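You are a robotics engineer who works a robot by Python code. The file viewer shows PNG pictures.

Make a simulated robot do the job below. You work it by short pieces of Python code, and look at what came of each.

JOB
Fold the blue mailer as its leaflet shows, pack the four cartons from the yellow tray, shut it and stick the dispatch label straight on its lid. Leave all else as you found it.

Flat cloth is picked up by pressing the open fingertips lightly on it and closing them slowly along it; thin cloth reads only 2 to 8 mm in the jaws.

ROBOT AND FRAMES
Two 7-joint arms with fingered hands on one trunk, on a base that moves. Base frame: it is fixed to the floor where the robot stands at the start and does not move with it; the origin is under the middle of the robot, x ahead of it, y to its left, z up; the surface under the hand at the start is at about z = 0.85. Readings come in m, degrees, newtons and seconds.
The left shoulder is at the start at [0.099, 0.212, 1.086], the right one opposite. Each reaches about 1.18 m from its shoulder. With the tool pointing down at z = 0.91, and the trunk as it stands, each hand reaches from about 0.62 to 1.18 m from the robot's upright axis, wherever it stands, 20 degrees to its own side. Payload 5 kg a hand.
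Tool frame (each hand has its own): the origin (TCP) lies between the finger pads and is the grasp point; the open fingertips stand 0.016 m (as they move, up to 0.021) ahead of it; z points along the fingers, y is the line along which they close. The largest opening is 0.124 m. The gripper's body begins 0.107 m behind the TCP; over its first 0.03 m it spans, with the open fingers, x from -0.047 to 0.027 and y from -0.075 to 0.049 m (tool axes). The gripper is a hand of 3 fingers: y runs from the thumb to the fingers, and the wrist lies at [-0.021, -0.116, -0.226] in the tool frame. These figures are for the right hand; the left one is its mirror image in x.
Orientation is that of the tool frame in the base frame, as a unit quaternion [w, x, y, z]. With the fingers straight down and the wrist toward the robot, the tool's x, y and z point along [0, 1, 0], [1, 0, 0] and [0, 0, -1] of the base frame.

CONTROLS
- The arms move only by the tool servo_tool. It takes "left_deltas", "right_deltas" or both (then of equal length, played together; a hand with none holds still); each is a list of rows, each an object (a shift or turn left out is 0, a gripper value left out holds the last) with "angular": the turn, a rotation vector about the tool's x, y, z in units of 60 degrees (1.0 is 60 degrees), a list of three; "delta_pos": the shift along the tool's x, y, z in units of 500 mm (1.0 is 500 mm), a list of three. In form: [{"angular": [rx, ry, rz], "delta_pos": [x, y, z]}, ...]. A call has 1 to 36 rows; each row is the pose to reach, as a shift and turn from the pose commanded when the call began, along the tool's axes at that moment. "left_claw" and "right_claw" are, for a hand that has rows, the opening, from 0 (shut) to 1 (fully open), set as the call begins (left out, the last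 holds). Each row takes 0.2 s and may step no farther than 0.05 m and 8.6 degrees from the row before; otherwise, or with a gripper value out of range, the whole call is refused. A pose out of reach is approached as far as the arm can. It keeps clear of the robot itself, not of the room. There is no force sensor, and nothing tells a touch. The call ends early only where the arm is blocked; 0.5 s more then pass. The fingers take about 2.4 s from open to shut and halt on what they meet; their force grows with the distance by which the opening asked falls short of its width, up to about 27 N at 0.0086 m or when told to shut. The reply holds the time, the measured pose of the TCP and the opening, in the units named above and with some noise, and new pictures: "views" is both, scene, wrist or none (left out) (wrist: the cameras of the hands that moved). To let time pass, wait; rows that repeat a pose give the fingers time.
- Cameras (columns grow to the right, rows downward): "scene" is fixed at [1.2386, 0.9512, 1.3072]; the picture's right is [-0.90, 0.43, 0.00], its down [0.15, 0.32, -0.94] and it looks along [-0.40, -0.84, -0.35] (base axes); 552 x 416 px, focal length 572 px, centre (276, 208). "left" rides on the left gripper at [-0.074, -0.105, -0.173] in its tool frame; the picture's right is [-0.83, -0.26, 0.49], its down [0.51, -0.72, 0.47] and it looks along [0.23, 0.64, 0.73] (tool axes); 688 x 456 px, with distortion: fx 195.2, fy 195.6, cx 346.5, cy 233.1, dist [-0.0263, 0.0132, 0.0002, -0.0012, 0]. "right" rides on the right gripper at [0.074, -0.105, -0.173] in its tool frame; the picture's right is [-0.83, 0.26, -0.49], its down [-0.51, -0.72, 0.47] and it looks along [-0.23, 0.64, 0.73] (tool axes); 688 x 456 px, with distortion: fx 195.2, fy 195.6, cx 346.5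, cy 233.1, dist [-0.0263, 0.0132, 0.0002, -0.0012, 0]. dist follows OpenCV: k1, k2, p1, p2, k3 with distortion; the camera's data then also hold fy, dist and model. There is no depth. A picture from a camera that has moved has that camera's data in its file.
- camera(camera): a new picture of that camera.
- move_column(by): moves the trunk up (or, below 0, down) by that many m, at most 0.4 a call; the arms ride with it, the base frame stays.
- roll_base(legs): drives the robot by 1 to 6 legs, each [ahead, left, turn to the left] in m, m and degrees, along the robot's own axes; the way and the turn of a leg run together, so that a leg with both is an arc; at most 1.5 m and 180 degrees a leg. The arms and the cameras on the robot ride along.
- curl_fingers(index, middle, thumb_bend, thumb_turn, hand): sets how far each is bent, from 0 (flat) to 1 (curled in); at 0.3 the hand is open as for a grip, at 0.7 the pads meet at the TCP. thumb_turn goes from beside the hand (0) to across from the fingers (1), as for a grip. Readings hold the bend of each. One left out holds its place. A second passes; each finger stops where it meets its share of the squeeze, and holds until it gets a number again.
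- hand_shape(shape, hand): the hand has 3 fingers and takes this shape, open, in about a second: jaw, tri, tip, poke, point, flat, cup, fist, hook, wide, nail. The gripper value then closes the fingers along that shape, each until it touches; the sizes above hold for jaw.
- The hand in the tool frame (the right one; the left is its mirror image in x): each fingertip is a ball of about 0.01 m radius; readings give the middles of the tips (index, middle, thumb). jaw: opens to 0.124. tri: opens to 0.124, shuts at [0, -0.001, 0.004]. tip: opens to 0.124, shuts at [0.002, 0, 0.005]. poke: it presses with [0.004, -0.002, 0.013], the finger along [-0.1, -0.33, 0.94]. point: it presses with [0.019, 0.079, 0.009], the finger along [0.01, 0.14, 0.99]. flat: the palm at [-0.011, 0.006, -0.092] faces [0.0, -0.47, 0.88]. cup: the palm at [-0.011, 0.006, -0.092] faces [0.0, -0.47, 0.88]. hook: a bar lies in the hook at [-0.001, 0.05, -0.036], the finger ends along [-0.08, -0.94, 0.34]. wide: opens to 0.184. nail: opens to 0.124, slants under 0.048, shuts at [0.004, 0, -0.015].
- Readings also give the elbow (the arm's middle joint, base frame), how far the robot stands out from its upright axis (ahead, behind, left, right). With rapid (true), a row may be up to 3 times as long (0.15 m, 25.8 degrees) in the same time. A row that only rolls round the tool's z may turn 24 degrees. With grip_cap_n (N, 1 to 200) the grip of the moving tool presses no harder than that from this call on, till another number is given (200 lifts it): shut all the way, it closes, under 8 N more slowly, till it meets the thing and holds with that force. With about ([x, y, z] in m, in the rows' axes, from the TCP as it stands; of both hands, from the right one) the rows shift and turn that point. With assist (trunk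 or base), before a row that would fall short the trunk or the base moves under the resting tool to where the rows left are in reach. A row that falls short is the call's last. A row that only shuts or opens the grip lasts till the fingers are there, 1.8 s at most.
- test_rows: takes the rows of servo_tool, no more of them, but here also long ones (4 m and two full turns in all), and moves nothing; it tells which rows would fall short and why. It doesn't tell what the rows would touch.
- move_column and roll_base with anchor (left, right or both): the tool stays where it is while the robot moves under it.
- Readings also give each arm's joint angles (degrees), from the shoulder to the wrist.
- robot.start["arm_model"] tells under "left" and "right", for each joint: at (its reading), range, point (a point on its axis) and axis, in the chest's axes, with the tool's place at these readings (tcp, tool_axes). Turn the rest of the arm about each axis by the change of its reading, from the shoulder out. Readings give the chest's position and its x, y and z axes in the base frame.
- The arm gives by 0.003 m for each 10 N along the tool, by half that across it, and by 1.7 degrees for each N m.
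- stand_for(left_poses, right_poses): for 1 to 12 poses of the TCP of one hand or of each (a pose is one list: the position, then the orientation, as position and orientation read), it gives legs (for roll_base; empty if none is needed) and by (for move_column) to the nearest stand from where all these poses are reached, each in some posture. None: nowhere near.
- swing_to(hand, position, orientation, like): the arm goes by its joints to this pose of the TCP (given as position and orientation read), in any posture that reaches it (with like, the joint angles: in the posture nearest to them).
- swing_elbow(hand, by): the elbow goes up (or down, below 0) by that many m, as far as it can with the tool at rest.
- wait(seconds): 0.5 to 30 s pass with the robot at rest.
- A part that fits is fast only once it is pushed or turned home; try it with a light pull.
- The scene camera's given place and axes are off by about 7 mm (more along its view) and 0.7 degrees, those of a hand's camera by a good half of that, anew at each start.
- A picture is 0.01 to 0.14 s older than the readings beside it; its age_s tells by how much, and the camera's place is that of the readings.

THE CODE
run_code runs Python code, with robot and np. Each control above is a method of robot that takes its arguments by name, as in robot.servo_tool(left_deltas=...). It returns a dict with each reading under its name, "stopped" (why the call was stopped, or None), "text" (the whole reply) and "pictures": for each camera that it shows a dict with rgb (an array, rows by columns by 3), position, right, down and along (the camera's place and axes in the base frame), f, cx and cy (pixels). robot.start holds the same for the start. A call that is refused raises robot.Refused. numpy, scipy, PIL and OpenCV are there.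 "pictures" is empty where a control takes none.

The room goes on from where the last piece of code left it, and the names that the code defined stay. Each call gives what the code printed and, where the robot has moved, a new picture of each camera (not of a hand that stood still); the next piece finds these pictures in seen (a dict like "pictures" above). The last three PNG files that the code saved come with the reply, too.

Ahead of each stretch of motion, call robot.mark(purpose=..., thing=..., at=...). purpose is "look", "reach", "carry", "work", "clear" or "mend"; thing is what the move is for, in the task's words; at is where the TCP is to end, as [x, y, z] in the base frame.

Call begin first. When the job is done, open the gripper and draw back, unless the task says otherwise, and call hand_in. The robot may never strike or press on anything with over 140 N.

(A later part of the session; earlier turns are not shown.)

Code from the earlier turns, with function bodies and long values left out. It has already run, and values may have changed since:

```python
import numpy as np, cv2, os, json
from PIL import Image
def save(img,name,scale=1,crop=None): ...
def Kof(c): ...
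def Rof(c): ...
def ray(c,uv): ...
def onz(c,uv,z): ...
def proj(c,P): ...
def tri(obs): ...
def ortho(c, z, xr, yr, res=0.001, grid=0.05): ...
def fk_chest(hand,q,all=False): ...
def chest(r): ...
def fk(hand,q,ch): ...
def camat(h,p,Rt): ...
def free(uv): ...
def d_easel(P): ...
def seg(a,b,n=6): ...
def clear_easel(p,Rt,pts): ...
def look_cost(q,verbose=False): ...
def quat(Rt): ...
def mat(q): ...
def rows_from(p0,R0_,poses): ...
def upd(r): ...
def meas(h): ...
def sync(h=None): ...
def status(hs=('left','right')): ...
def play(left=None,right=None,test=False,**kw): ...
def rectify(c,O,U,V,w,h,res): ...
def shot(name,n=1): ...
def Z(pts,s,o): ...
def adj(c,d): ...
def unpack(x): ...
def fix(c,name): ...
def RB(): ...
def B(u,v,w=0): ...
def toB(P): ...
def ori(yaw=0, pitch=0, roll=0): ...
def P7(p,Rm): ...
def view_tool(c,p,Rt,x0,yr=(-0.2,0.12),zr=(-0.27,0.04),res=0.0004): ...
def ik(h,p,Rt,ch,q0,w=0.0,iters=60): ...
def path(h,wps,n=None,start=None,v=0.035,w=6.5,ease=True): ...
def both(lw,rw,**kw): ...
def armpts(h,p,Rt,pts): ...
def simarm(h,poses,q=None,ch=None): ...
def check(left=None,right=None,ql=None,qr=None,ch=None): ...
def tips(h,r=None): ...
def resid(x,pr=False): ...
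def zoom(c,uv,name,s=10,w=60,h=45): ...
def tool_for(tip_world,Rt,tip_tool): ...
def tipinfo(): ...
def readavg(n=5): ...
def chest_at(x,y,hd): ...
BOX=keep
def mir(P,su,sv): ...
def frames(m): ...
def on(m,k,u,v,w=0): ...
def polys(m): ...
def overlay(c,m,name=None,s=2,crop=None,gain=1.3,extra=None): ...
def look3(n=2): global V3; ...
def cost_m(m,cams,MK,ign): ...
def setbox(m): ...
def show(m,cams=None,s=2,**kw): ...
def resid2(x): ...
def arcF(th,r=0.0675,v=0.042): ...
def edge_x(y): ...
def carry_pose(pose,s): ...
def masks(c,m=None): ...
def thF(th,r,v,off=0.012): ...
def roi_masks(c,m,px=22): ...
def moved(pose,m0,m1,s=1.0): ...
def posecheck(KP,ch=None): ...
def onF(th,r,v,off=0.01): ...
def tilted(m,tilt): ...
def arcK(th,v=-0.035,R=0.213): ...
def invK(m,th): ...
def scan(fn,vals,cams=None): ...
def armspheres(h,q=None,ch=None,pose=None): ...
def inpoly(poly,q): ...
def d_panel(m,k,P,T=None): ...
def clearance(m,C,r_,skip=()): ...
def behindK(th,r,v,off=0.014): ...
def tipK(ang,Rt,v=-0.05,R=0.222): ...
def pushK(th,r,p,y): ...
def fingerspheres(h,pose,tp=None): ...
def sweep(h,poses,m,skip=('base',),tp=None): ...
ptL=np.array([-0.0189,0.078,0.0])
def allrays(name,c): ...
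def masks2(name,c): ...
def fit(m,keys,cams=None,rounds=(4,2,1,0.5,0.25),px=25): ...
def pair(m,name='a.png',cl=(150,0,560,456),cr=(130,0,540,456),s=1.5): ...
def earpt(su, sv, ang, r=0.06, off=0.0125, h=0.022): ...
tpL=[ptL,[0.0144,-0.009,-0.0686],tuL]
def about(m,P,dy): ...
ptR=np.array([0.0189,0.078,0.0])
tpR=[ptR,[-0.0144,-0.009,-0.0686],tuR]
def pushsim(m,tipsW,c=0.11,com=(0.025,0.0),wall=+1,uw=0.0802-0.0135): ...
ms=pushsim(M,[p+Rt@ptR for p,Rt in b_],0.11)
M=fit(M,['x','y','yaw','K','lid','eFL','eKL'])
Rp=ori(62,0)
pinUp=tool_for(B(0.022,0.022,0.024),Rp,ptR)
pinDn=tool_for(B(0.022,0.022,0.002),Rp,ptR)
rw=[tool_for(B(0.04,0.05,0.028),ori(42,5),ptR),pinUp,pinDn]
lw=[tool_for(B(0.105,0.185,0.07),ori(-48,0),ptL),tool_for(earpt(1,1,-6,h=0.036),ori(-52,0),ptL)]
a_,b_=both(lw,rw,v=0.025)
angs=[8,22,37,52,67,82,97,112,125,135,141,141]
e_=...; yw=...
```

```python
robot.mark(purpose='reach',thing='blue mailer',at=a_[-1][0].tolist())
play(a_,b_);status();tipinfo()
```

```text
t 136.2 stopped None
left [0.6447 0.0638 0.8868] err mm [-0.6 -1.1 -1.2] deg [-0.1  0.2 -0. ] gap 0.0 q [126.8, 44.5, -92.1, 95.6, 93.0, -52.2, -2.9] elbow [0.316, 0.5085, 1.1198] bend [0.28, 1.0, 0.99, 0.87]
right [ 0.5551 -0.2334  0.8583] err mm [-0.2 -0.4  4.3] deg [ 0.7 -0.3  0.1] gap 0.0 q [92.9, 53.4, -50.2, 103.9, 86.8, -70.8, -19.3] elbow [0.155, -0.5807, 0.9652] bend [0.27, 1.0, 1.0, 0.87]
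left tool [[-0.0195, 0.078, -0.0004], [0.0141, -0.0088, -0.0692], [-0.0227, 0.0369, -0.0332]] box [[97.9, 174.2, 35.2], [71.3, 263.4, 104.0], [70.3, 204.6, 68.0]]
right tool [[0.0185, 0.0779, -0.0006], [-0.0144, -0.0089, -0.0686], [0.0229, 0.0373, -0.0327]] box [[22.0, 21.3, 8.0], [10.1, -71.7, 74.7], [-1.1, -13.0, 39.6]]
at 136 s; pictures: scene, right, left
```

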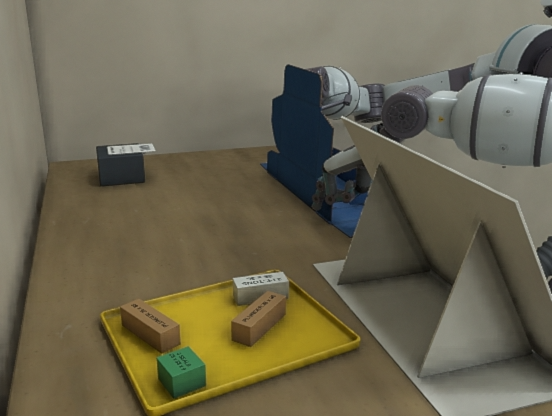

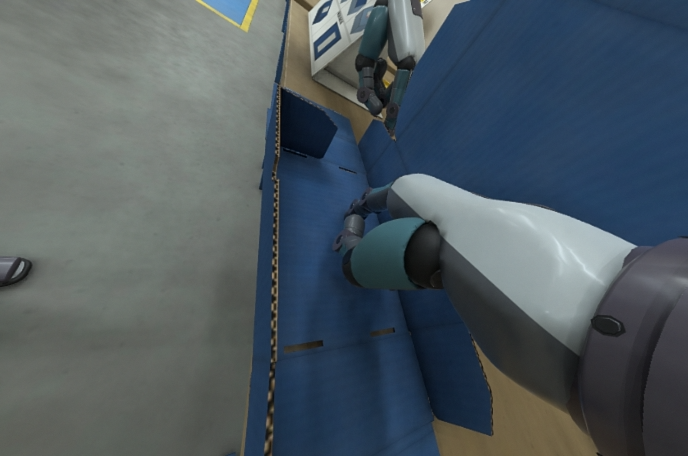

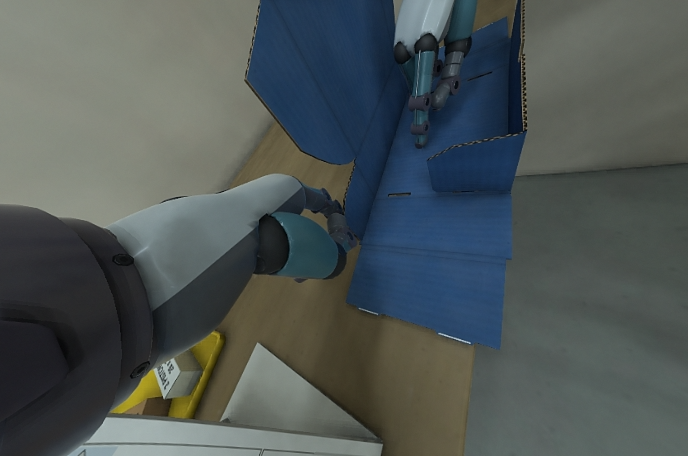

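```python
pinDn=tool_for(B(0.022,0.022,-0.007),Rp,ptR)
angs=[-3,8,22,37,52,67,82,97,112,125,135,142,142]
yw=np.interp(angs,[0,60,141],[-52,-58,-64]);rr=np.interp(angs,[0,60,141],[0,0,5])
e_=[tool_for(earpt(1,1,a,h=0.036),ori(y,0,r_),ptL) for a,y,r_ in zip(angs,yw,rr)]
robot.mark(purpose='work',thing='blue mailer',at=e_[-1][0].tolist())
play(e_[:6],[pinDn]);status();tipinfo()
look3(1)
M2=fit(dict(M,eKL=55),['x','y','yaw','eKL']);pair(M2,'a.png')
```

```text
t 137.9 stopped None
left [0.5839 0.0502 0.889 ] err mm [0.7 0.1 0.9] deg [ 0.2 -0.2  0.3] gap 0.0 q [127.9, 47.2, -92.7, 104.4, 92.9, -51.9, -3.1] elbow [0.3027, 0.5302, 1.1213] bend [0.28, 1.0, 0.99, 0.87]
right [ 0.5551 -0.2329  0.856 ] err mm [-0.2  0.1 11. ] deg [ 2.4 -1.1  0.5] gap 0.0 q [92.8, 54.1, -50.4, 104.1, 88.4, -68.7, -20.4] elbow [0.1478, -0.585, 0.9643] bend [0.28, 1.0, 1.0, 0.87]
left tool [[-0.0191, 0.0772, -0.0003], [0.0141, -0.0088, -0.0692], [-0.0227, 0.0369, -0.0332]] box [[30.4, 153.1, 37.0], [12.6, 243.2, 106.4], [5.7, 185.2, 69.9]]
right tool [[0.02, 0.0777, 0.0004], [-0.0144, -0.0089, -0.0686], [0.0229, 0.0373, -0.0327]] box [[20.0, 22.4, 7.3], [9.5, -73.3, 72.0], [-1.7, -13.5, 38.5]]
fit 4606 {'x': 0.5566, 'y': -0.1772, 'yaw': -3.4, 'eKL': 35.5}
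at 138 s; pictures: scene, left, a.png
```

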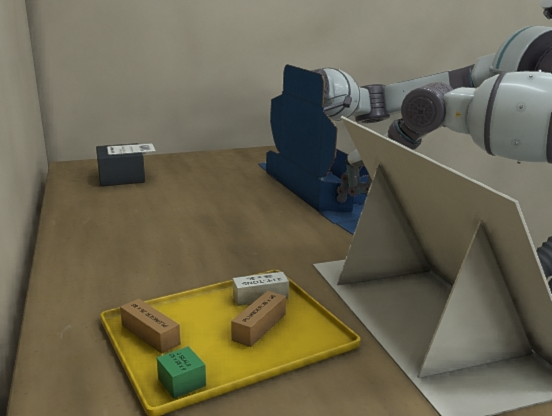

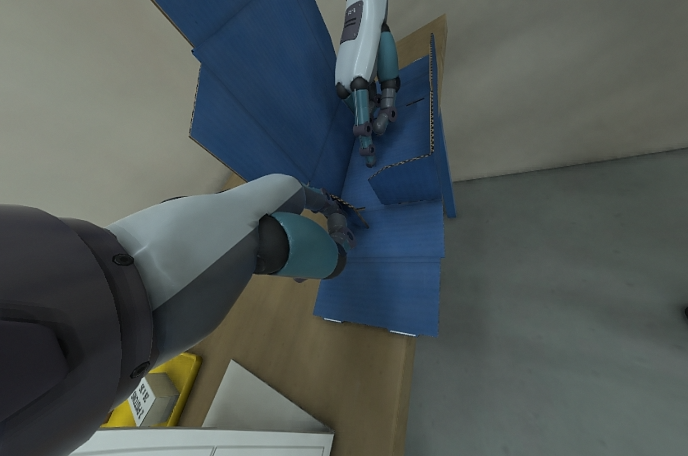

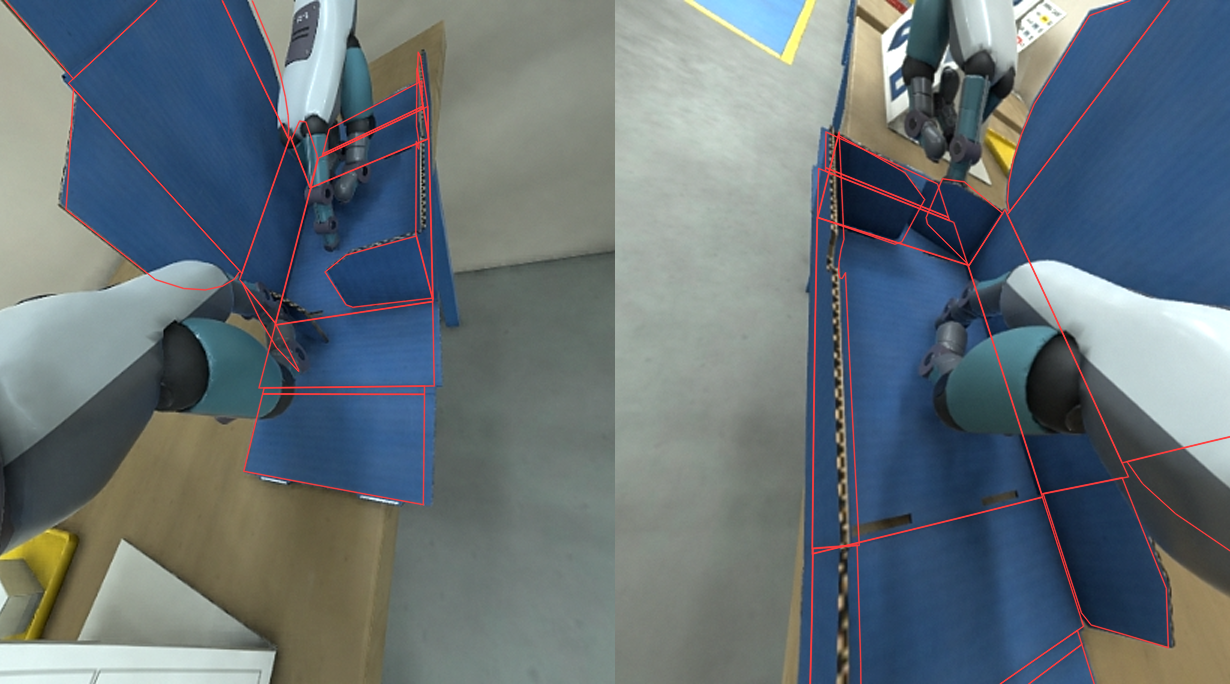

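```python
M=dict(M2,x=0.556);setbox(M)
angs=[82,97,112,125,135,143,143]
yw=np.interp(angs,[0,60,141],[-53,-59,-65]);rr=np.interp(angs,[0,60,141],[0,0,5])
e_=[tool_for(earpt(1,1,a,h=0.036+0.006*min(1,(a-70)/50)),ori(y,0,r_),ptL) for a,y,r_ in zip(angs,yw,rr)]
e_+=[tool_for(earpt(1,1,a,h=h_),ori(y,0,r_),ptL) for a,h_,y,r_ in((125,0.045,-65,4),(103,0.052,-66,2),(84,0.068,-68,0),(78,0.09,-70,0))]
sweep('left',e_,[dict(M,eKL=a) for a in angs+[125,103,93,93]],skip=('base','eKL'),tp=tpL)
robot.mark(purpose='work',thing='blue mailer',at=e_[-1][0].tolist())
play(e_);status();tipinfo()
look3(2)
M2=fit(dict(M,eKL=92),['x','y','yaw','eKL','K','lid','eFL']);pair(M2,'a.png')
```

```text
left [(0.023, 'WL', 14), (0.015, 'eFL', 17), (0.016, 'eFL', 17), (0.013, 'eFL', 19), (0.013, 'eFL', 19), (0.01, 'WL', 14), (0.01, 'WL', 14), (0.016, 'eFL', 19), (0.014, 'eFL', 17), (0.014, 'WL', 14), (0.012, 'WL', 14)]
t 141.3 stopped None
left [0.5859 0.042  0.9412] err mm [ 1.6 -1.2 -0.8] deg [-0.2 -0.3 -0.2] gap 0.1194 q [129.7, 45.1, -88.7, 99.8, 104.4, -58.0, -17.8] elbow [0.3149, 0.517, 1.1342] bend [0.28, 1.0, 0.99, 0.87]
right [ 0.5553 -0.2316  0.8564] err mm [-0.   1.4 11.4] deg [ 2.4 -0.9  0.5] gap 0.1193 q [92.8, 54.1, -50.2, 104.2, 88.3, -68.9, -20.2] elbow [0.15, -0.584, 0.9617] bend [0.28, 1.0, 1.0, 0.87]
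left tool [[-0.0191, 0.0772, -0.0003], [0.0141, -0.0088, -0.0692], [-0.0227, 0.0369, -0.0332]] box [[25.1, 141.5, 89.8], [26.9, 233.9, 158.4], [7.9, 178.3, 122.5]]
right tool [[0.018, 0.0783, -0.0004], [-0.0144, -0.0089, -0.0686], [0.0229, 0.0373, -0.0327]] box [[24.9, 22.8, 8.3], [9.8, -72.0, 72.4], [0.2, -12.0, 38.9]]
fit 4232 {'x': 0.5583, 'y': -0.177, 'yaw': -3.8, 'eKL': 83.0, 'K': 89.0, 'lid': -5.0, 'eFL': 149.0}
at 141 s; pictures: scene, right, left, a.png
```

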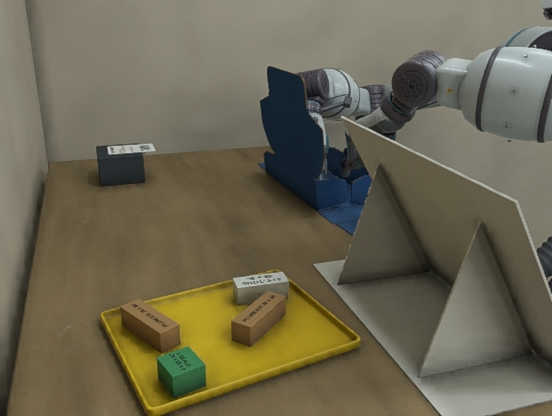

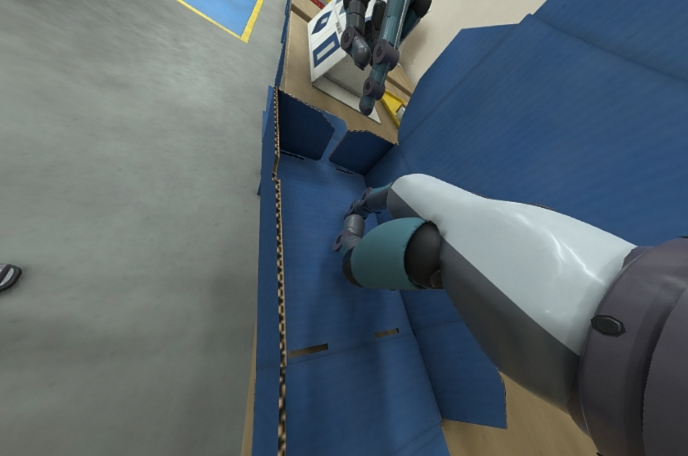

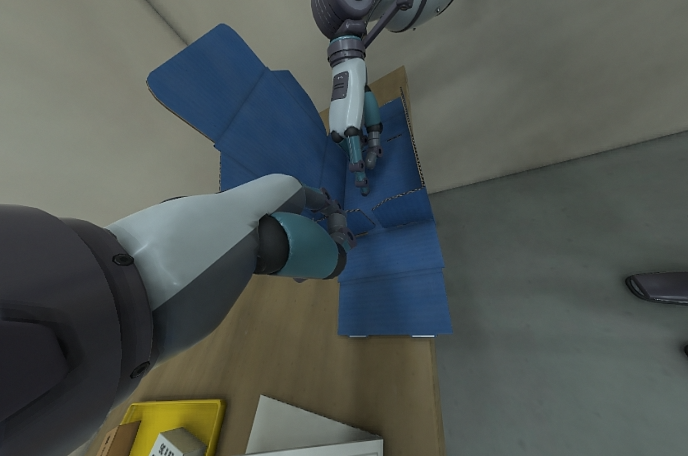

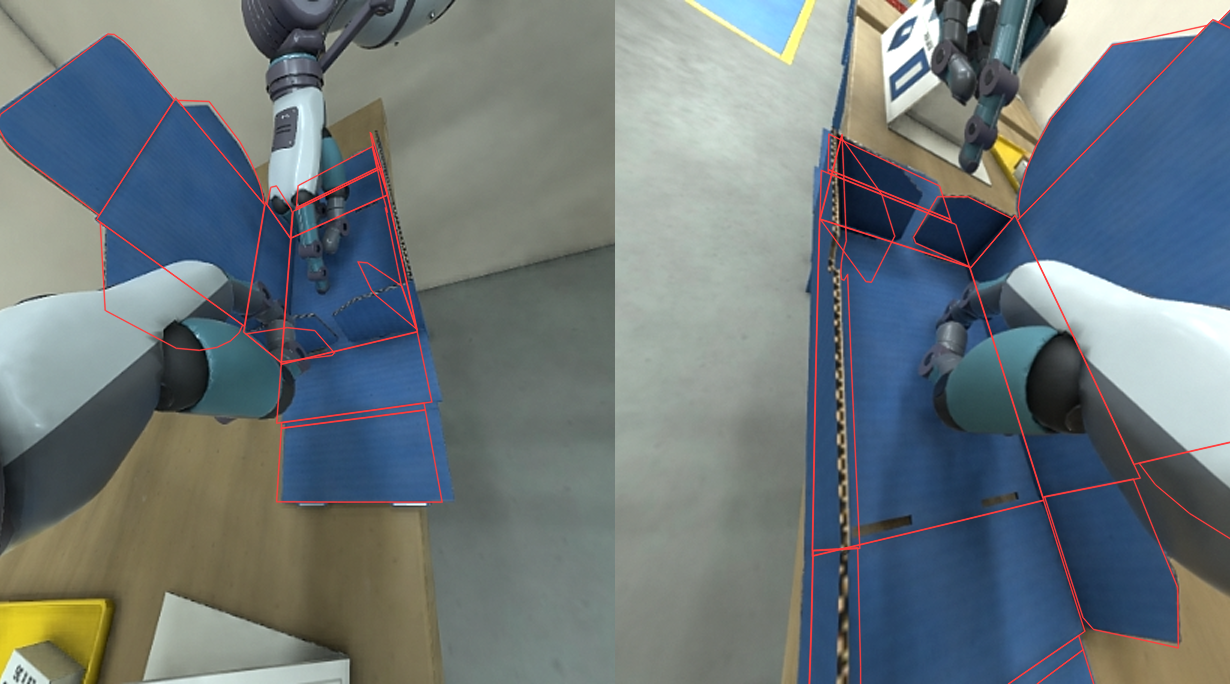

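```python
M=dict(M2,eFL=93);setbox(M)
def boxortho(c,w,ur=(-0.12,0.12),vr=(-0.3,0.3),res=0.0005,gain=1.5):
    us=np.arange(ur[1],ur[0],-res);vs=np.arange(vr[1],vr[0],-res)
    U,V=np.meshgrid(us,vs,indexing='ij');P=np.c_[U.ravel(),V.ravel(),np.full(U.size,w)]@RB().T+BOX['o']
    uv=proj(c,P).astype(np.float32)
    im=cv2.remap(c['rgb'],uv[:,0].reshape(U.shape),uv[:,1].reshape(U.shape),cv2.INTER_CUBIC)
    im=np.ascontiguousarray(np.clip(im*gain,0,255).astype(np.uint8))
    for u in np.arange(np.ceil(ur[0]/0.02)*0.02,ur[1],0.02):
        r=int(round((ur[1]-u)/res));cv2.putText(im,f'{u*1000:.0f}',(2,r+4),0,0.35,(255,255,0),1)
        for v in np.arange(np.ceil(vr[0]/0.02)*0.02,vr[1],0.02):
            cc=int(round((vr[1]-v)/res));cv2.drawMarker(im,(cc,r),(255,255,0),cv2.MARKER_CROSS,3,1)
    for v in np.arange(np.ceil(vr[0]/0.04)*0.04,vr[1],0.04):
        cc=int(round((vr[1]-v)/res));cv2.putText(im,f'{v*1000:.0f}',(cc-12,10),0,0.35,(255,255,0),1)
    return im
Image.fromarray(np.r_[boxortho(V3['left'],0),boxortho(V3['right'],0)]).save('a.png')
Image.fromarray(np.r_[boxortho(V3['left'],0.072),boxortho(V3['right'],0.072)]).save('b.png')
```

```text
at 141 s; pictures: a.png, b.png
```

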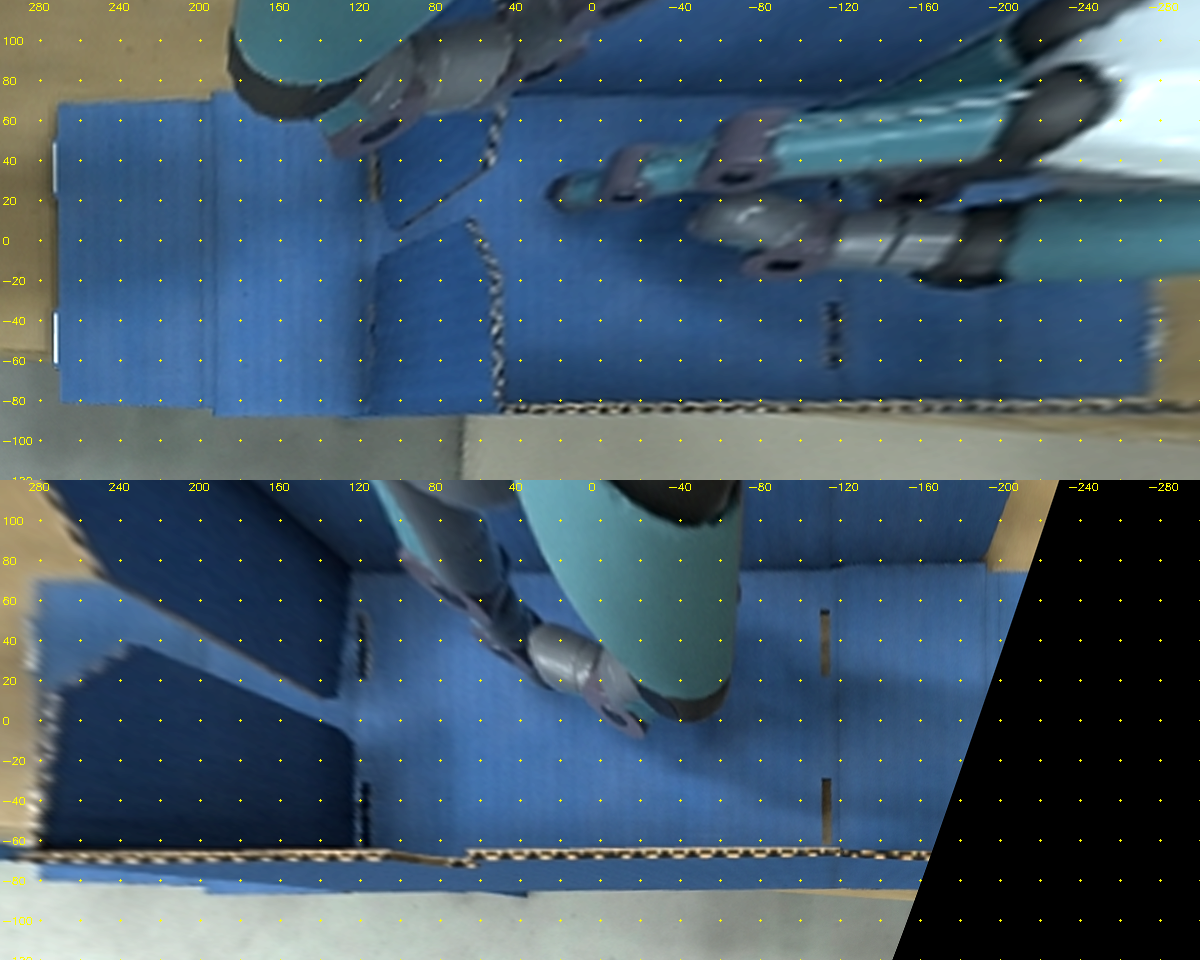

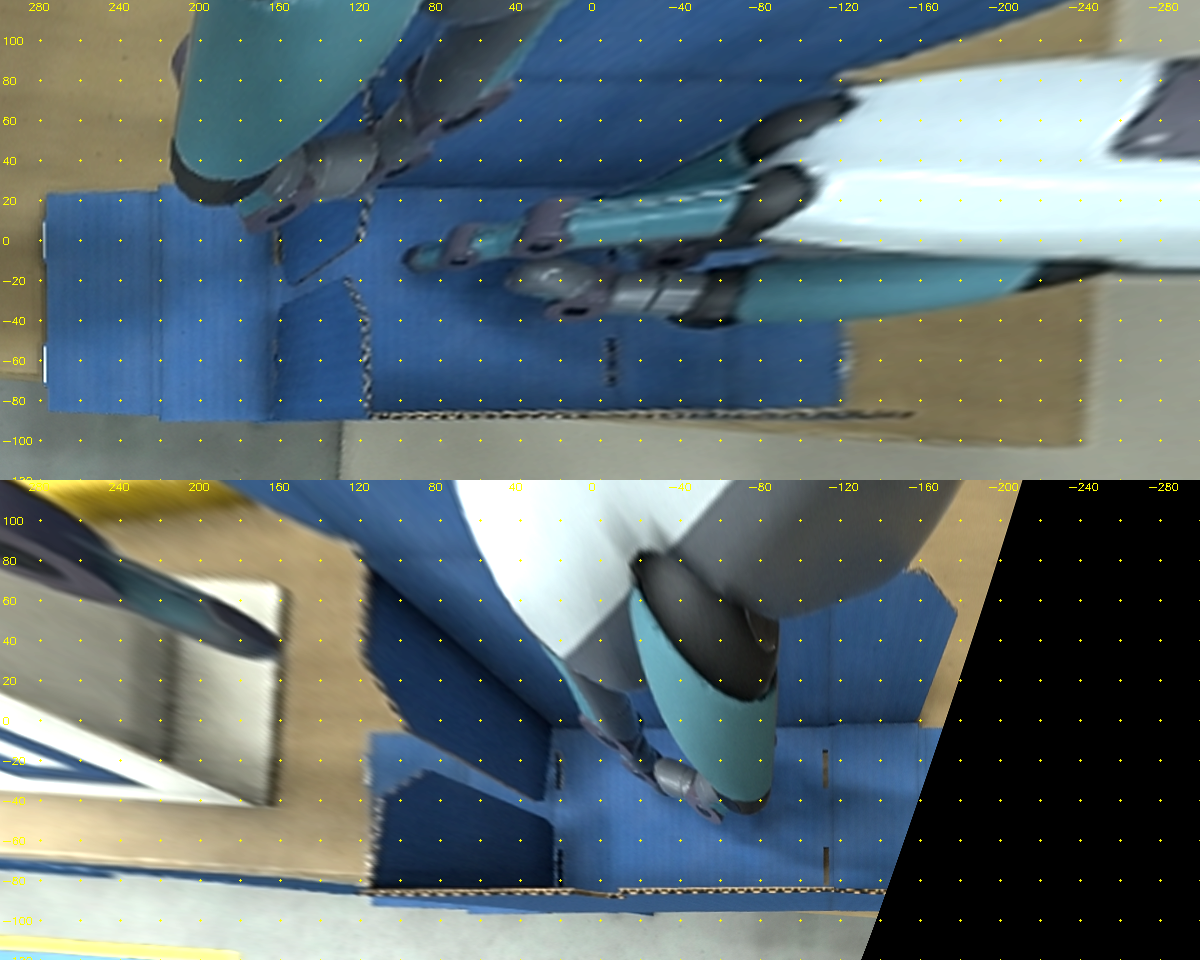

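```python
o=B(-0.0045,0,0);M=dict(M,x=o[0],y=o[1],yaw=M['yaw']+0.5,K=86,F=89,lid=-3,eFL=90,eKL=87);setbox(M);print(M)
def overhang(m):
    T=frames(m)['base'];return [round(float(edge_x(p[1])-p[0]),3) for p in [T[0]@np.array([-0.0755,v,0])+T[1] for v in(0.24,0,-0.24)]]
print(overhang(M));tipinfo()
rw=[tool_for(B(0.018,0.012,0.025),ori(63,0),ptR),tool_for(B(-0.045,-0.055,0.058),ori(68,0),ptR),tool_for(B(-0.07,-0.06,0.06),ori(68,0),ptR),tool_for(B(-0.094,-0.06,0.06),ori(68,0),ptR)]
lw=[tool_for(B(0.015,0.09,0.095),ori(-68,0),ptL),tool_for(B(0.005,0.03,0.06),ori(-68,0),ptL)]
a_,b_=both(lw,rw,v=0.025)
ms=pushsim(M,[p+Rt@ptR for p,Rt in b_],0.12,wall=-1,uw=0.0802-0.0115+0.001);print(ms[-1]['x'],ms[-1]['y'],ms[-1]['yaw'],overhang(ms[-1]))
check(a_,b_);sweep('right',b_,ms,tp=tpR);sweep('left',a_,ms,tp=tpL)
```

```text
{'F': 89, 'K': 86, 'lid': -3, 'T': 0.0, 'eFL': 90, 'eKL': 87, 'WL': 0.0, 'SL': 0.0, 'IL': 0.0, 'eFR': 0.0, 'eKR': 0.0, 'WR': 2.0, 'SR': 0.0, 'IR': 0.0, 'x': np.float64(0.553759820723055), 'y': np.float64(-0.17669252602981317), 'z': 0.852, 'yaw': np.float64(-3.286013167577314), 'pitch': 0.0, 'roll': 0.0}
[0.026, 0.006, -0.013]
left tool [[-0.0191, 0.0772, -0.0003], [0.0141, -0.0088, -0.0692], [-0.0227, 0.0369, -0.0332]] box [[27.6, 141.1, 89.8], [29.5, 233.4, 158.4], [10.5, 177.9, 122.5]]
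right tool [[0.018, 0.0783, -0.0004], [-0.0144, -0.0089, -0.0686], [0.0229, 0.0373, -0.0327]] box [[27.2, 22.3, 8.3], [12.0, -72.4, 72.4], [2.5, -12.4, 38.9]]
0.535202642126769 -0.17276620111782331 -8.106717291554343 [0.025, 0.026, 0.026]
left n 8 err 0.0 margin 41 easel 0.093 @ 0 wall 0.702 table 0.082 q end [109.  33. -65. 102.  81. -71.  -2.] elbow [0.35 0.43 1.  ]
right n 8 err 0.0 margin 29 easel 0.336 @ 0 wall 0.075 table 0.051 q end [ 93.  70. -47. 115. 103. -72. -29.] elbow [ 0.04 -0.65  1.03]
arm-arm 0.092 @ 2
right [(0.036, 'lid', 14), (0.043, 'lid', 14), (0.054, 'F', 22), (0.04, 'F', 19), (0.021, 'F', 19), (0.011, 'F', 19), (0.002, 'F', 17), (0.002, 'F', 17)]
left [(0.016, 'eKL', 17), (0.018, 'eKL', 17), (0.025, 'eKL', 17), (0.038, 'eKL', 17), (0.05, 'eFL', 19), (0.047, 'eFL', 19), (0.049, 'eFL', 19), (0.043, 'lid', 14)]
at 141 s; pictures: none, as the robot has not moved
```

```python
Mn=dict(ms[-1]);setbox(Mn)
RpL=ori(-64,0)
pinL=tool_for(B(0.02,-0.012,-0.007),RpL,ptL)
a2=path('left',[tool_for(B(0.02,-0.01,0.028),RpL,ptL),tool_for(B(0.02,-0.012,0.012),RpL,ptL),pinL],start=a_[-1],v=0.02,ease=False)
b2=path('right',[tool_for(B(-0.066,-0.075,0.092),ori(68,0),ptR),tool_for(B(-0.098,-0.13,0.092),ori(60,0),ptR)],start=b_[-1],n=len(a2))
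check(a_+a2,b_+b2);sweep('right',b2,Mn,tp=tpR);sweep('left',a2,Mn,tp=tpL)
# the coming ear arcs
for su in(-1,1):
    angs=[-8,22,52,82,112,135,143]
    for y0,y1 in((45,60),(55,66)):
        yw=np.interp(angs,[0,141],[y0,y1])
        e_=[tool_for(earpt(su,-1,a,h=0.04),ori(y,0),ptR) for a,y in zip(angs,yw)]
        k='eFR' if su<0 else 'eKR';print(k,y0,y1)
        sweep('right',e_,[dict(Mn,**{'eFR':90,k:a}) for a in angs],skip=('base',),tp=tpR)
        check([pinL],e_)
```

```text
left n 13 err 0.0 margin 41 easel 0.093 @ 0 wall 0.66 table 0.046 q end [105.  29. -68. 101.  76. -68.  -2.] elbow [0.35 0.4  0.97]
right n 13 err 0.0 margin 22 easel 0.336 @ 0 wall 0.038 table 0.051 q end [ 87.  83. -41. 122. 105. -67. -20.] elbow [-0.05 -0.67  1.08]
arm-arm 0.092 @ 2
right [(0.006, 'F', 17), (0.015, 'F', 17), (0.012, 'F', 17), (0.01, 'F', 17), (0.017, 'eFR', 17)]
left [(0.043, 'lid', 14), (0.041, 'lid', 14), (0.04, 'eKL', 18), (0.03, 'eFL', 16), (0.018, 'eFL', 16)]
eFR 45 60
right [(-0.001, 'eFR', 17), (-0.001, 'eFR', 17), (-0.0, 'eFR', 17), (0.0, 'eFR', 17), (0.0, 'eFR', 17), (0.001, 'eFR', 17), (0.001, 'eFR', 17)]
left n 7 err 0.0 margin 43 easel 0.133 @ 6 wall 0.66 table 0.046 q end [105.  29. -68. 101.  76. -68.  -2.] elbow [0.35 0.4  0.97]
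right n 7 err 0.0 margin 16 easel 0.438 @ 6 wall 0.028 table 0.088 q end [ 87.  70. -43. 116.  93. -69. -16.] elbow [ 0.04 -0.65  1.01]
arm-arm 0.071 @ 6
eFR 55 66
right [(-0.001, 'eFR', 17), (-0.001, 'eFR', 17), (-0.0, 'eFR', 17), (0.0, 'eFR', 17), (0.0, 'eFR', 17), (0.001, 'eFR', 17), (0.001, 'eFR', 17)]
left n 7 err 0.0 margin 43 easel 0.133 @ 6 wall 0.66 table 0.046 q end [105.  29. -68. 101.  76. -68.  -2.] elbow [0.35 0.4  0.97]
right n 7 err 0.0 margin 21 easel 0.436 @ 6 wall 0.029 table 0.084 q end [ 89.  69. -44. 113.  97. -71. -24.] elbow [ 0.05 -0.64  1.01]
arm-arm 0.069 @ 6
eKR 45 60
right [(-0.003, 'eKR', 17), (-0.002, 'eKR', 17), (-0.002, 'eKR', 17), (-0.0, 'eKR', 17), (0.001, 'eKR', 17), (0.002, 'eKR', 17), (0.002, 'eKR', 17)]
left n 7 err 0.0 margin 43 easel 0.133 @ 6 wall 0.66 table 0.046 q end [105.  29. -68. 101.  76. -68.  -2.] elbow [0.35 0.4  0.97]
right n 7 err 0.0 margin 36 easel 0.433 @ 6 wall 0.07 table 0.08 q end [ 93.  64. -48. 106.  93. -71. -20.] elbow [ 0.09 -0.63  1.  ]
arm-arm 0.055 @ 6
eKR 55 66
right [(-0.003, 'eKR', 17), (-0.002, 'eKR', 17), (-0.002, 'eKR', 17), (-0.0, 'eKR', 17), (0.001, 'eKR', 17), (0.002, 'eKR', 17), (0.002, 'eKR', 17)]
left n 7 err 0.0 margin 43 easel 0.133 @ 6 wall 0.66 table 0.046 q end [105.  29. -68. 101.  76. -68.  -2.] elbow [0.35 0.4  0.97]
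right n 7 err 0.0 margin 40 easel 0.431 @ 6 wall 0.079 table 0.079 q end [ 95.  62. -49. 102.  96. -73. -28.] elbow [ 0.1  -0.62  1.  ]
arm-arm 0.053 @ 6
at 141 s; pictures: none, as the robot has not moved
```

```python
q0=simarm('right',b_)[-1][0]
for yw,pt in((20,0),(20,15),(35,15),(35,25),(50,15),(50,25),(70,10),(70,-10),(85,0)):
    ps=path('right',[tool_for(B(-0.066,-0.075,0.092),ori((68+yw)/2,pt/2),ptR),tool_for(B(-0.098,-0.14,0.088),ori(yw,pt),ptR),tool_for(earpt(-1,-1,-8,h=0.04),ori(yw,pt),ptR)],start=b_[-1])
    o=simarm('right',ps,q0);A=[armpts('right',x[4],x[5],x[2]) for x in o]
    print(yw,pt,len(ps),'wall',round(min(((a[:,1]+0.787+0.125*a[:,0])-r_).min() for a,r_ in A),3),'mg',round(min(x[3] for x in o)),o[-1][0].round(),o[-1][2][3].round(2))
print(robot.start['arm_model']['right'])
```

```text
20 0 11 wall 0.028 mg 4 [ 76.  97. -41. 139.  72. -55.  37.] [-0.13 -0.67  1.15]
20 15 12 wall 0.028 mg 0 [ 74. 105. -53. 143.  42. -32.  57.] [-0.17 -0.66  1.19]
35 15 9 wall 0.029 mg 7 [ 73. 105. -52. 135.  81. -20.  10.] [-0.17 -0.66  1.2 ]
35 25 10 wall 0.028 mg 6 [ 75. 106. -62. 135.  52.  -5.  33.] [-0.18 -0.66  1.2 ]
50 15 7 wall 0.028 mg 16 [ 81. 100. -57. 126. 118. -30. -37.] [-0.15 -0.67  1.16]
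50 25 8 wall 0.027 mg 16 [ 97. 101. -78. 125. 138. -22. -60.] [-0.17 -0.67  1.14]
70 10 6 wall 0.03 mg 27 [ 69.  89. -36. 114. 124. -55. -54.] [-0.09 -0.68  1.1 ]
70 -10 6 wall 0.047 mg 28 [ 92.  80. -48. 115. 103. -78. -32.] [-0.02 -0.67  1.06]
85 0 6 wall 0.052 mg 31 [ 86.  77. -44. 107. 115. -78. -55.] [-0.01 -0.66  1.04]
{'at': [31.53, 75.96, 52.34, 131.91, 88.69, -104.26, 31.41], 'range': [[-66.0, 170.0], [-23.0, 147.0], [-147.0, 147.0], [2.0, 144.0], [-164.0, 164.0], [-115.0, 115.0], [-172.0, 172.0]], 'point': [[0.02, -0.128, 0.0], [0.02, -0.2117, 0.0], [0.0382, -0.351, -0.0297], [0.085, -0.6827, -0.064], [0.0918, -0.6419, 0.0758], [0.093, -0.4903, 0.335], [0.1456, -0.4902, 0.3191]], 'axis': [[0.0, -1.0, 0.0], [-0.8524, 0.0, -0.5229], [0.1269, -0.9701, -0.2068], [-0.9847, -0.1483, 0.0913], [0.004, 0.505, 0.8631], [0.1515, -0.8535, 0.4987], [0.957, 0.0004, -0.29]], 'slides': [False, False, False, False, False, False, False], 'tcp': [0.3195, -0.4688, 0.2212], 'tool_axes': [[-0.0004, 1.0, 0.0002], [0.8076, 0.0002, 0.5898], [0.5898, 0.0003, -0.8076]]}
at 141 s; pictures: none, as the robot has not moved
```

```python
b2=path('right',[tool_for(B(-0.066,-0.075,0.092),ori(68,0),ptR),tool_for(B(-0.098,-0.14,0.092),ori(64,-3),ptR)],start=b_[-1],n=len(a2))
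robot.mark(purpose='work',thing='blue mailer',at=b2[-1][0].tolist())
play(a_+a2,b_+b2);status()
look3(2)
M=fit(Mn,['x','y','yaw','K','lid']);setbox(M);tipinfo();print(overhang(M));pair(M,'a.png')
Image.fromarray(np.r_[boxortho(V3['left'],0),boxortho(V3['right'],0)]).save('b.png')
```

```text
t 145.0 stopped None
left [ 0.5506 -0.1082  0.8531] err mm [ 3.3 -0.8  8.1] deg [-3.5 -0.6  0.3] gap 0.0 q [124.1, 33.0, -93.4, 101.5, 88.9, -45.9, 0.2] elbow [0.3652, 0.4278, 1.0995] bend [0.27, 1.0, 0.99, 0.87]
right [ 0.3891 -0.3747  0.9516] err mm [-1.3 -2.1  3.5] deg [-0.2 -0.1  0.3] gap 0.0 q [88.3, 81.0, -40.5, 119.0, 105.2, -73.0, -24.3] elbow [-0.0309, -0.6771, 1.0716] bend [0.28, 1.0, 1.0, 0.87]
fit 3404 {'x': 0.5452, 'y': -0.18, 'yaw': -6.5, 'K': 88.0, 'lid': -3.0}
left tool [[-0.019, 0.0785, -0.0012], [0.0141, -0.0088, -0.0692], [-0.0227, 0.0369, -0.0332]] box [[12.7, -7.1, 7.3], [5.2, 90.0, 69.5], [-8.6, 31.0, 36.7]]
right tool [[0.0189, 0.0765, -0.0002], [-0.0144, -0.0089, -0.0686], [0.0229, 0.0373, -0.0327]] box [[-114.7, -134.6, 95.7], [-122.9, -222.3, 168.6], [-135.6, -165.9, 130.2]]
[0.021, 0.015, 0.009]
at 145 s; pictures: scene, right, left, a.png, b.png
```

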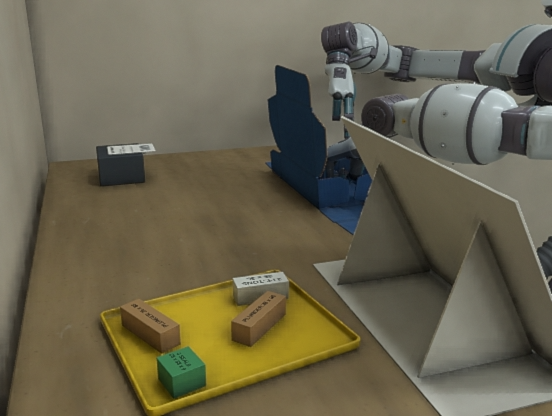

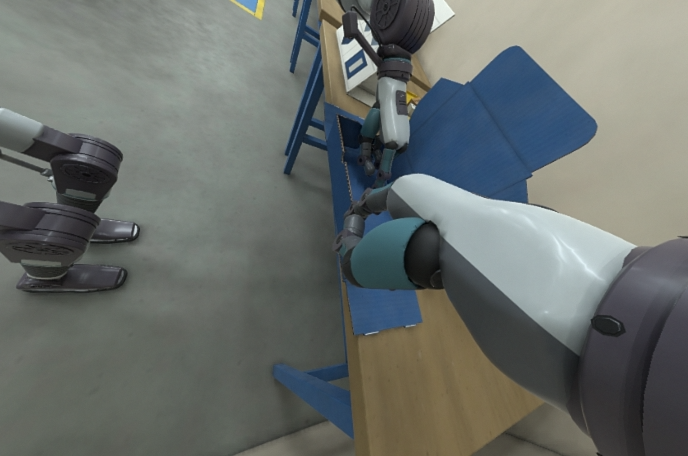

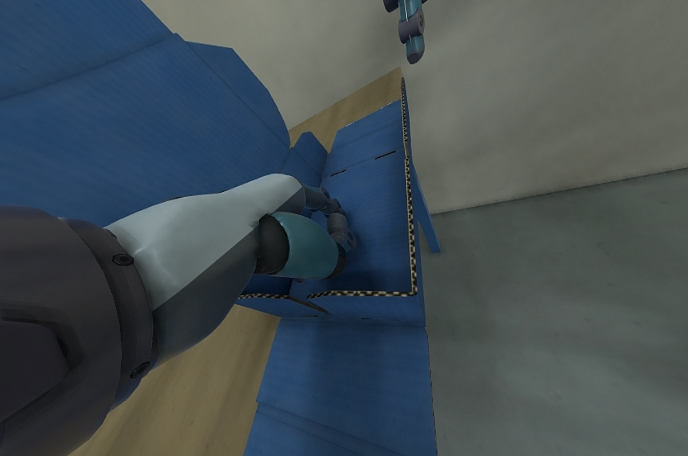

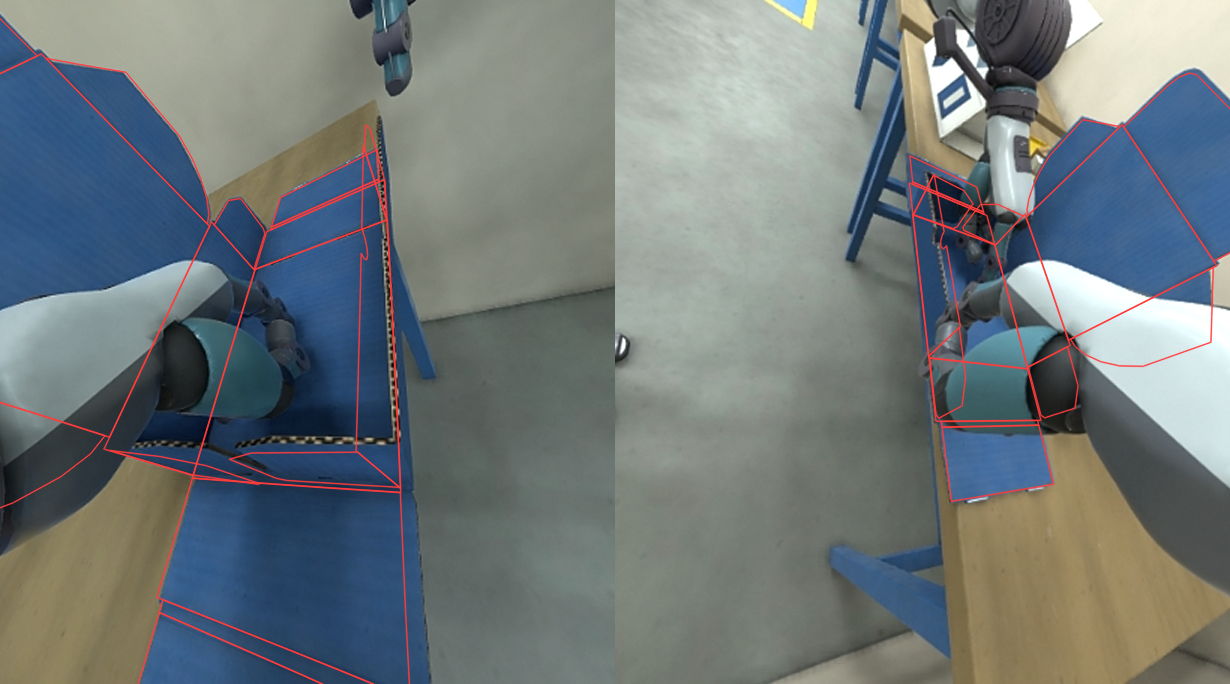

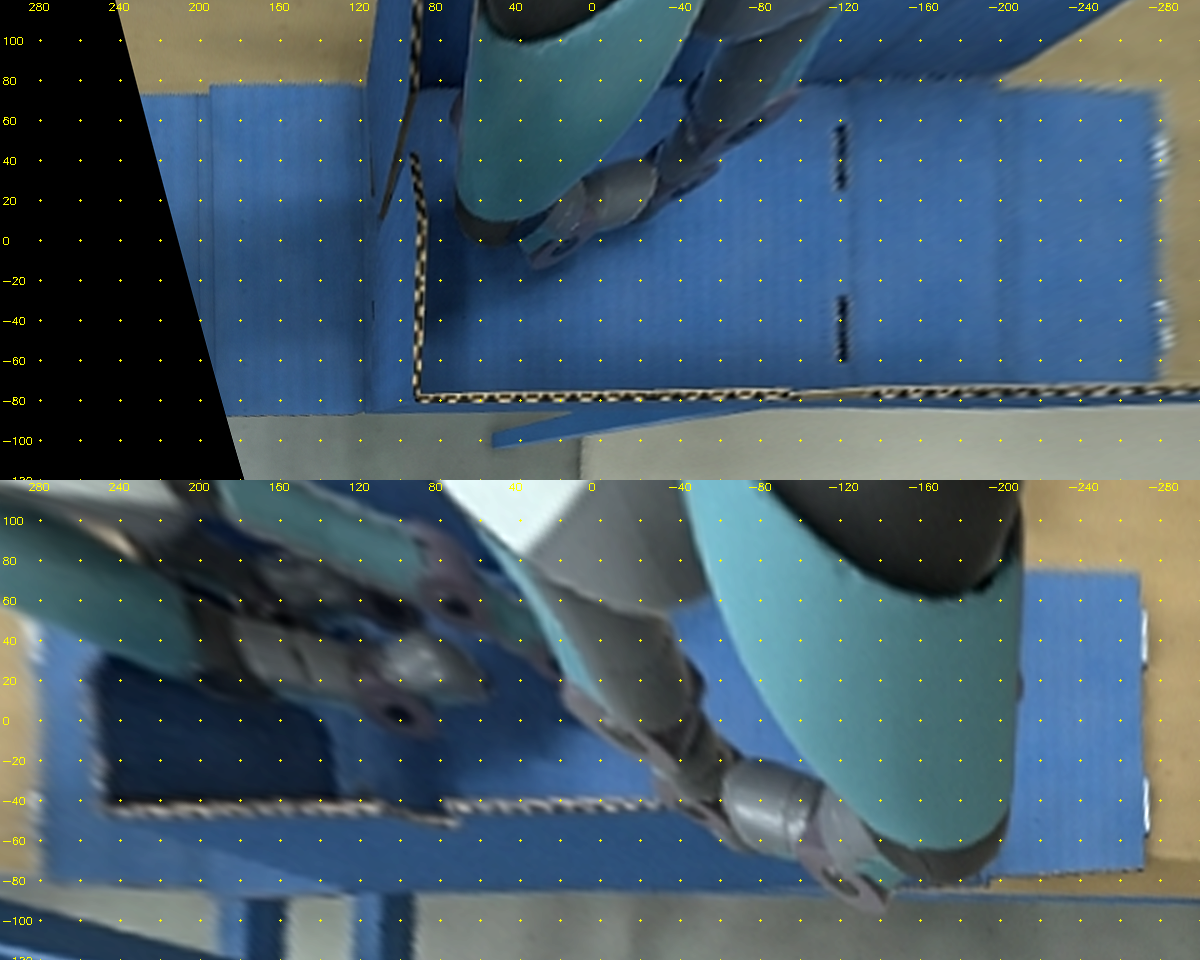

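```python
o=B(-0.002,0,0);M=dict(M,x=o[0],y=o[1],yaw=M['yaw']+0.4);setbox(M)
Image.fromarray(np.r_[boxortho(V3['left'],0.072),boxortho(V3['right'],0.072)]).save('b.png')
M['F']=82;pair(M,'a.png')
```

```text
at 145 s; pictures: b.png, a.png
```

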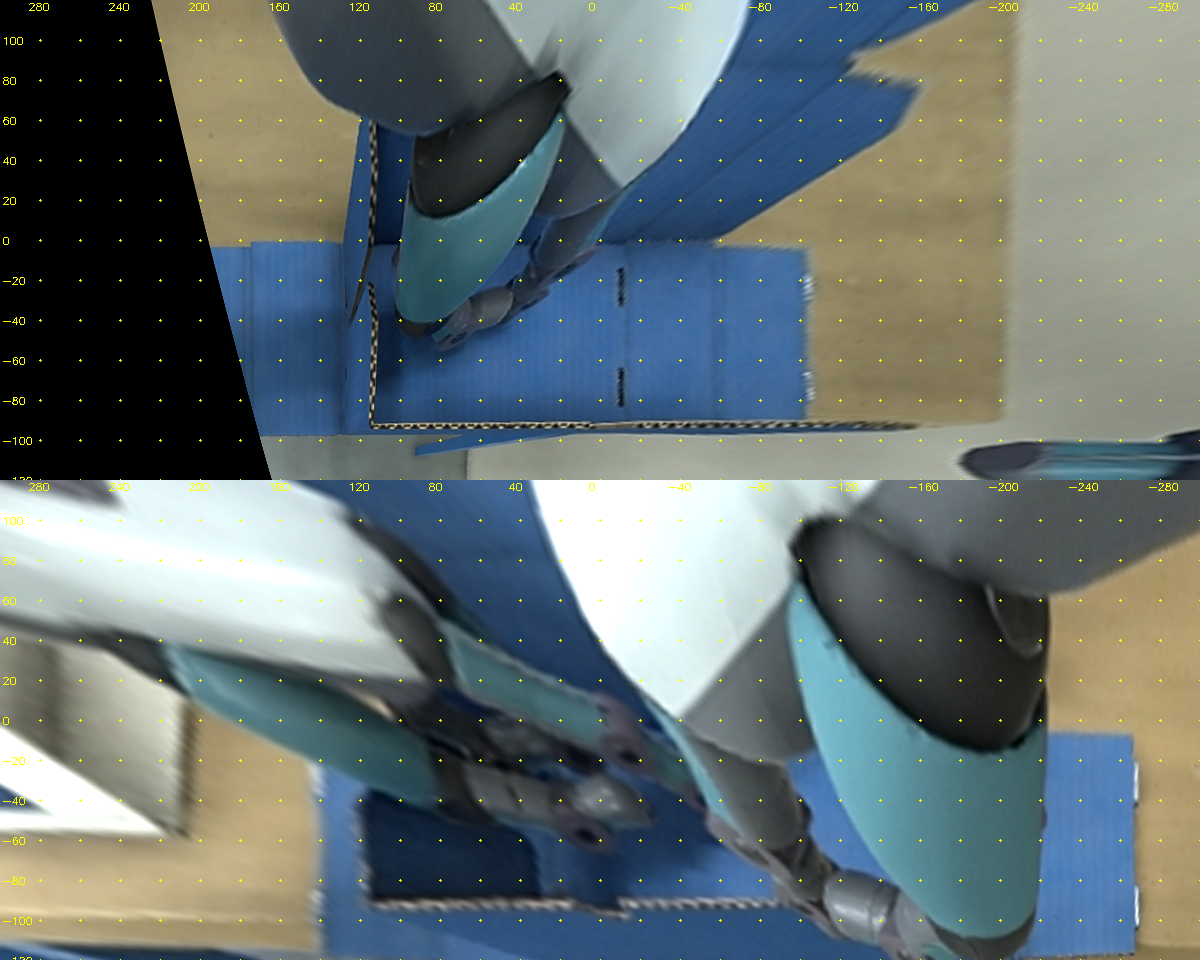

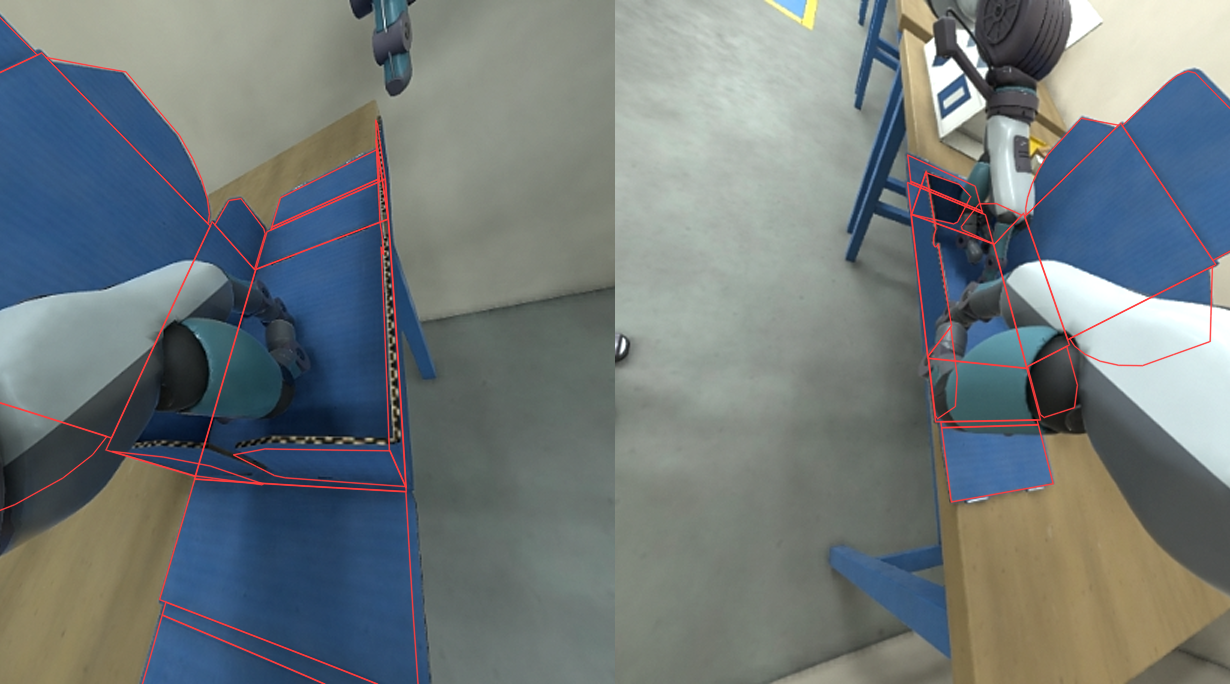

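```python
angs=[-12,5,22,37,52,67,82,97,112,125,135,143,143]
yw=np.interp(angs,[0,141],[62,68])
ap=path('right',[tool_for(B(-0.114,-0.172,0.062),ori(62,-2),ptR),tool_for(earpt(-1,-1,-15,h=0.032),ori(62,0),ptR)],v=0.025,ease=False)
e_=[tool_for(earpt(-1,-1,a,h=0.03),ori(y,0),ptR) for a,y in zip(angs[1:],yw[1:])]
bk=[tool_for(earpt(-1,-1,a,h=0.032),ori(y,0),ptR) for a,y in((124,67),(100,66))]
go=path('right',[tool_for(B(0.0,-0.16,0.036),ori(63,0),ptR),tool_for(B(0.045,-0.205,0.038),ori(59,0),ptR)],start=bk[-1],v=0.03,ease=False)
allp=ap+e_+bk+go
ms=[M]*len(ap)+[dict(M,F=88,eFR=a) for a in angs[1:]+[124,100]+[90]*len(go)]
sweep('right',allp,ms,tp=tpR);check(None,allp);
```

```text
right [(0.017, 'eFR', 17), (0.012, 'eFR', 17), (0.013, 'eFR', 17), (0.01, 'eFR', 17), (-0.001, 'eFR', 17), (-0.001, 'eFR', 17), (-0.001, 'eFR', 17), (-0.001, 'eFR', 17), (-0.0, 'eFR', 17), (-0.0, 'eFR', 17), (0.0, 'eFR', 17), (0.0, 'eFR', 17), (0.001, 'eFR', 17), (0.001, 'eFR', 17), (0.001, 'eFR', 17), (0.001, 'eFR', 17), (0.001, 'eFR', 17), (0.0, 'eFR', 17), (0.015, 'eFR', 17), (0.026, 'SR', 17), (0.028, 'SR', 17), (0.028, 'PR', 17)]
right n 22 err 0.0 margin 26 easel 0.44 @ 14 wall 0.035 table 0.085 q end [ 90.  68. -44.  93. 101. -74. -39.] elbow [ 0.06 -0.64  1.02]
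arm-arm 0.07 @ 14
at 145 s; pictures: none, as the robot has not moved
```

```python
robot.mark(purpose='work',thing='blue mailer',at=allp[-1][0].tolist())
play(right=allp);status()
look3(2)
M=fit(dict(M,eFR=90,F=85),['x','y','yaw','K','lid']);setbox(M);tipinfo();print(overhang(M));pair(M,'a.png')
Image.fromarray(np.r_[boxortho(V3['left'],0),boxortho(V3['right'],0)]).save('b.png')
Image.fromarray(np.r_[boxortho(V3['left'],0.07),boxortho(V3['right'],0.07)]).save('c.png')
```

```text
t 149.9 stopped None
left [ 0.5509 -0.1093  0.8548] err mm [ 3.6 -1.9  9.8] deg [-3.6 -0.6  0.3] gap 0.1191 q [124.9, 32.9, -94.1, 101.5, 89.3, -45.4, 0.6] elbow [0.3634, 0.4293, 1.1042] bend [0.28, 1.0, 0.99, 0.87]
right [ 0.5324 -0.4632  0.8928] err mm [-1.8 -1.2  2.8] deg [ 0.2 -0.1  0.1] gap 0.0 q [91.2, 68.5, -44.4, 92.7, 101.6, -74.6, -38.8] elbow [0.059, -0.6404, 1.0164] bend [0.28, 1.0, 1.0, 0.87]
fit 3150 {'x': 0.546, 'y': -0.1805, 'yaw': -6.1, 'K': 88.0, 'lid': -2.5}
left tool [[-0.0194, 0.0785, -0.0001], [0.0141, -0.0088, -0.0692], [-0.0227, 0.0369, -0.0332]] box [[11.9, -8.0, 8.1], [5.4, 89.4, 71.2], [-8.8, 30.5, 38.5]]
right tool [[0.0189, 0.078, 0.0005], [-0.0144, -0.0089, -0.0686], [0.0229, 0.0373, -0.0327]] box [[40.4, -205.9, 40.6], [24.3, -297.8, 109.3], [16.0, -238.9, 73.7]]
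[0.022, 0.014, 0.006]
at 150 s; pictures: scene, right, left, a.png, b.png, c.png
```

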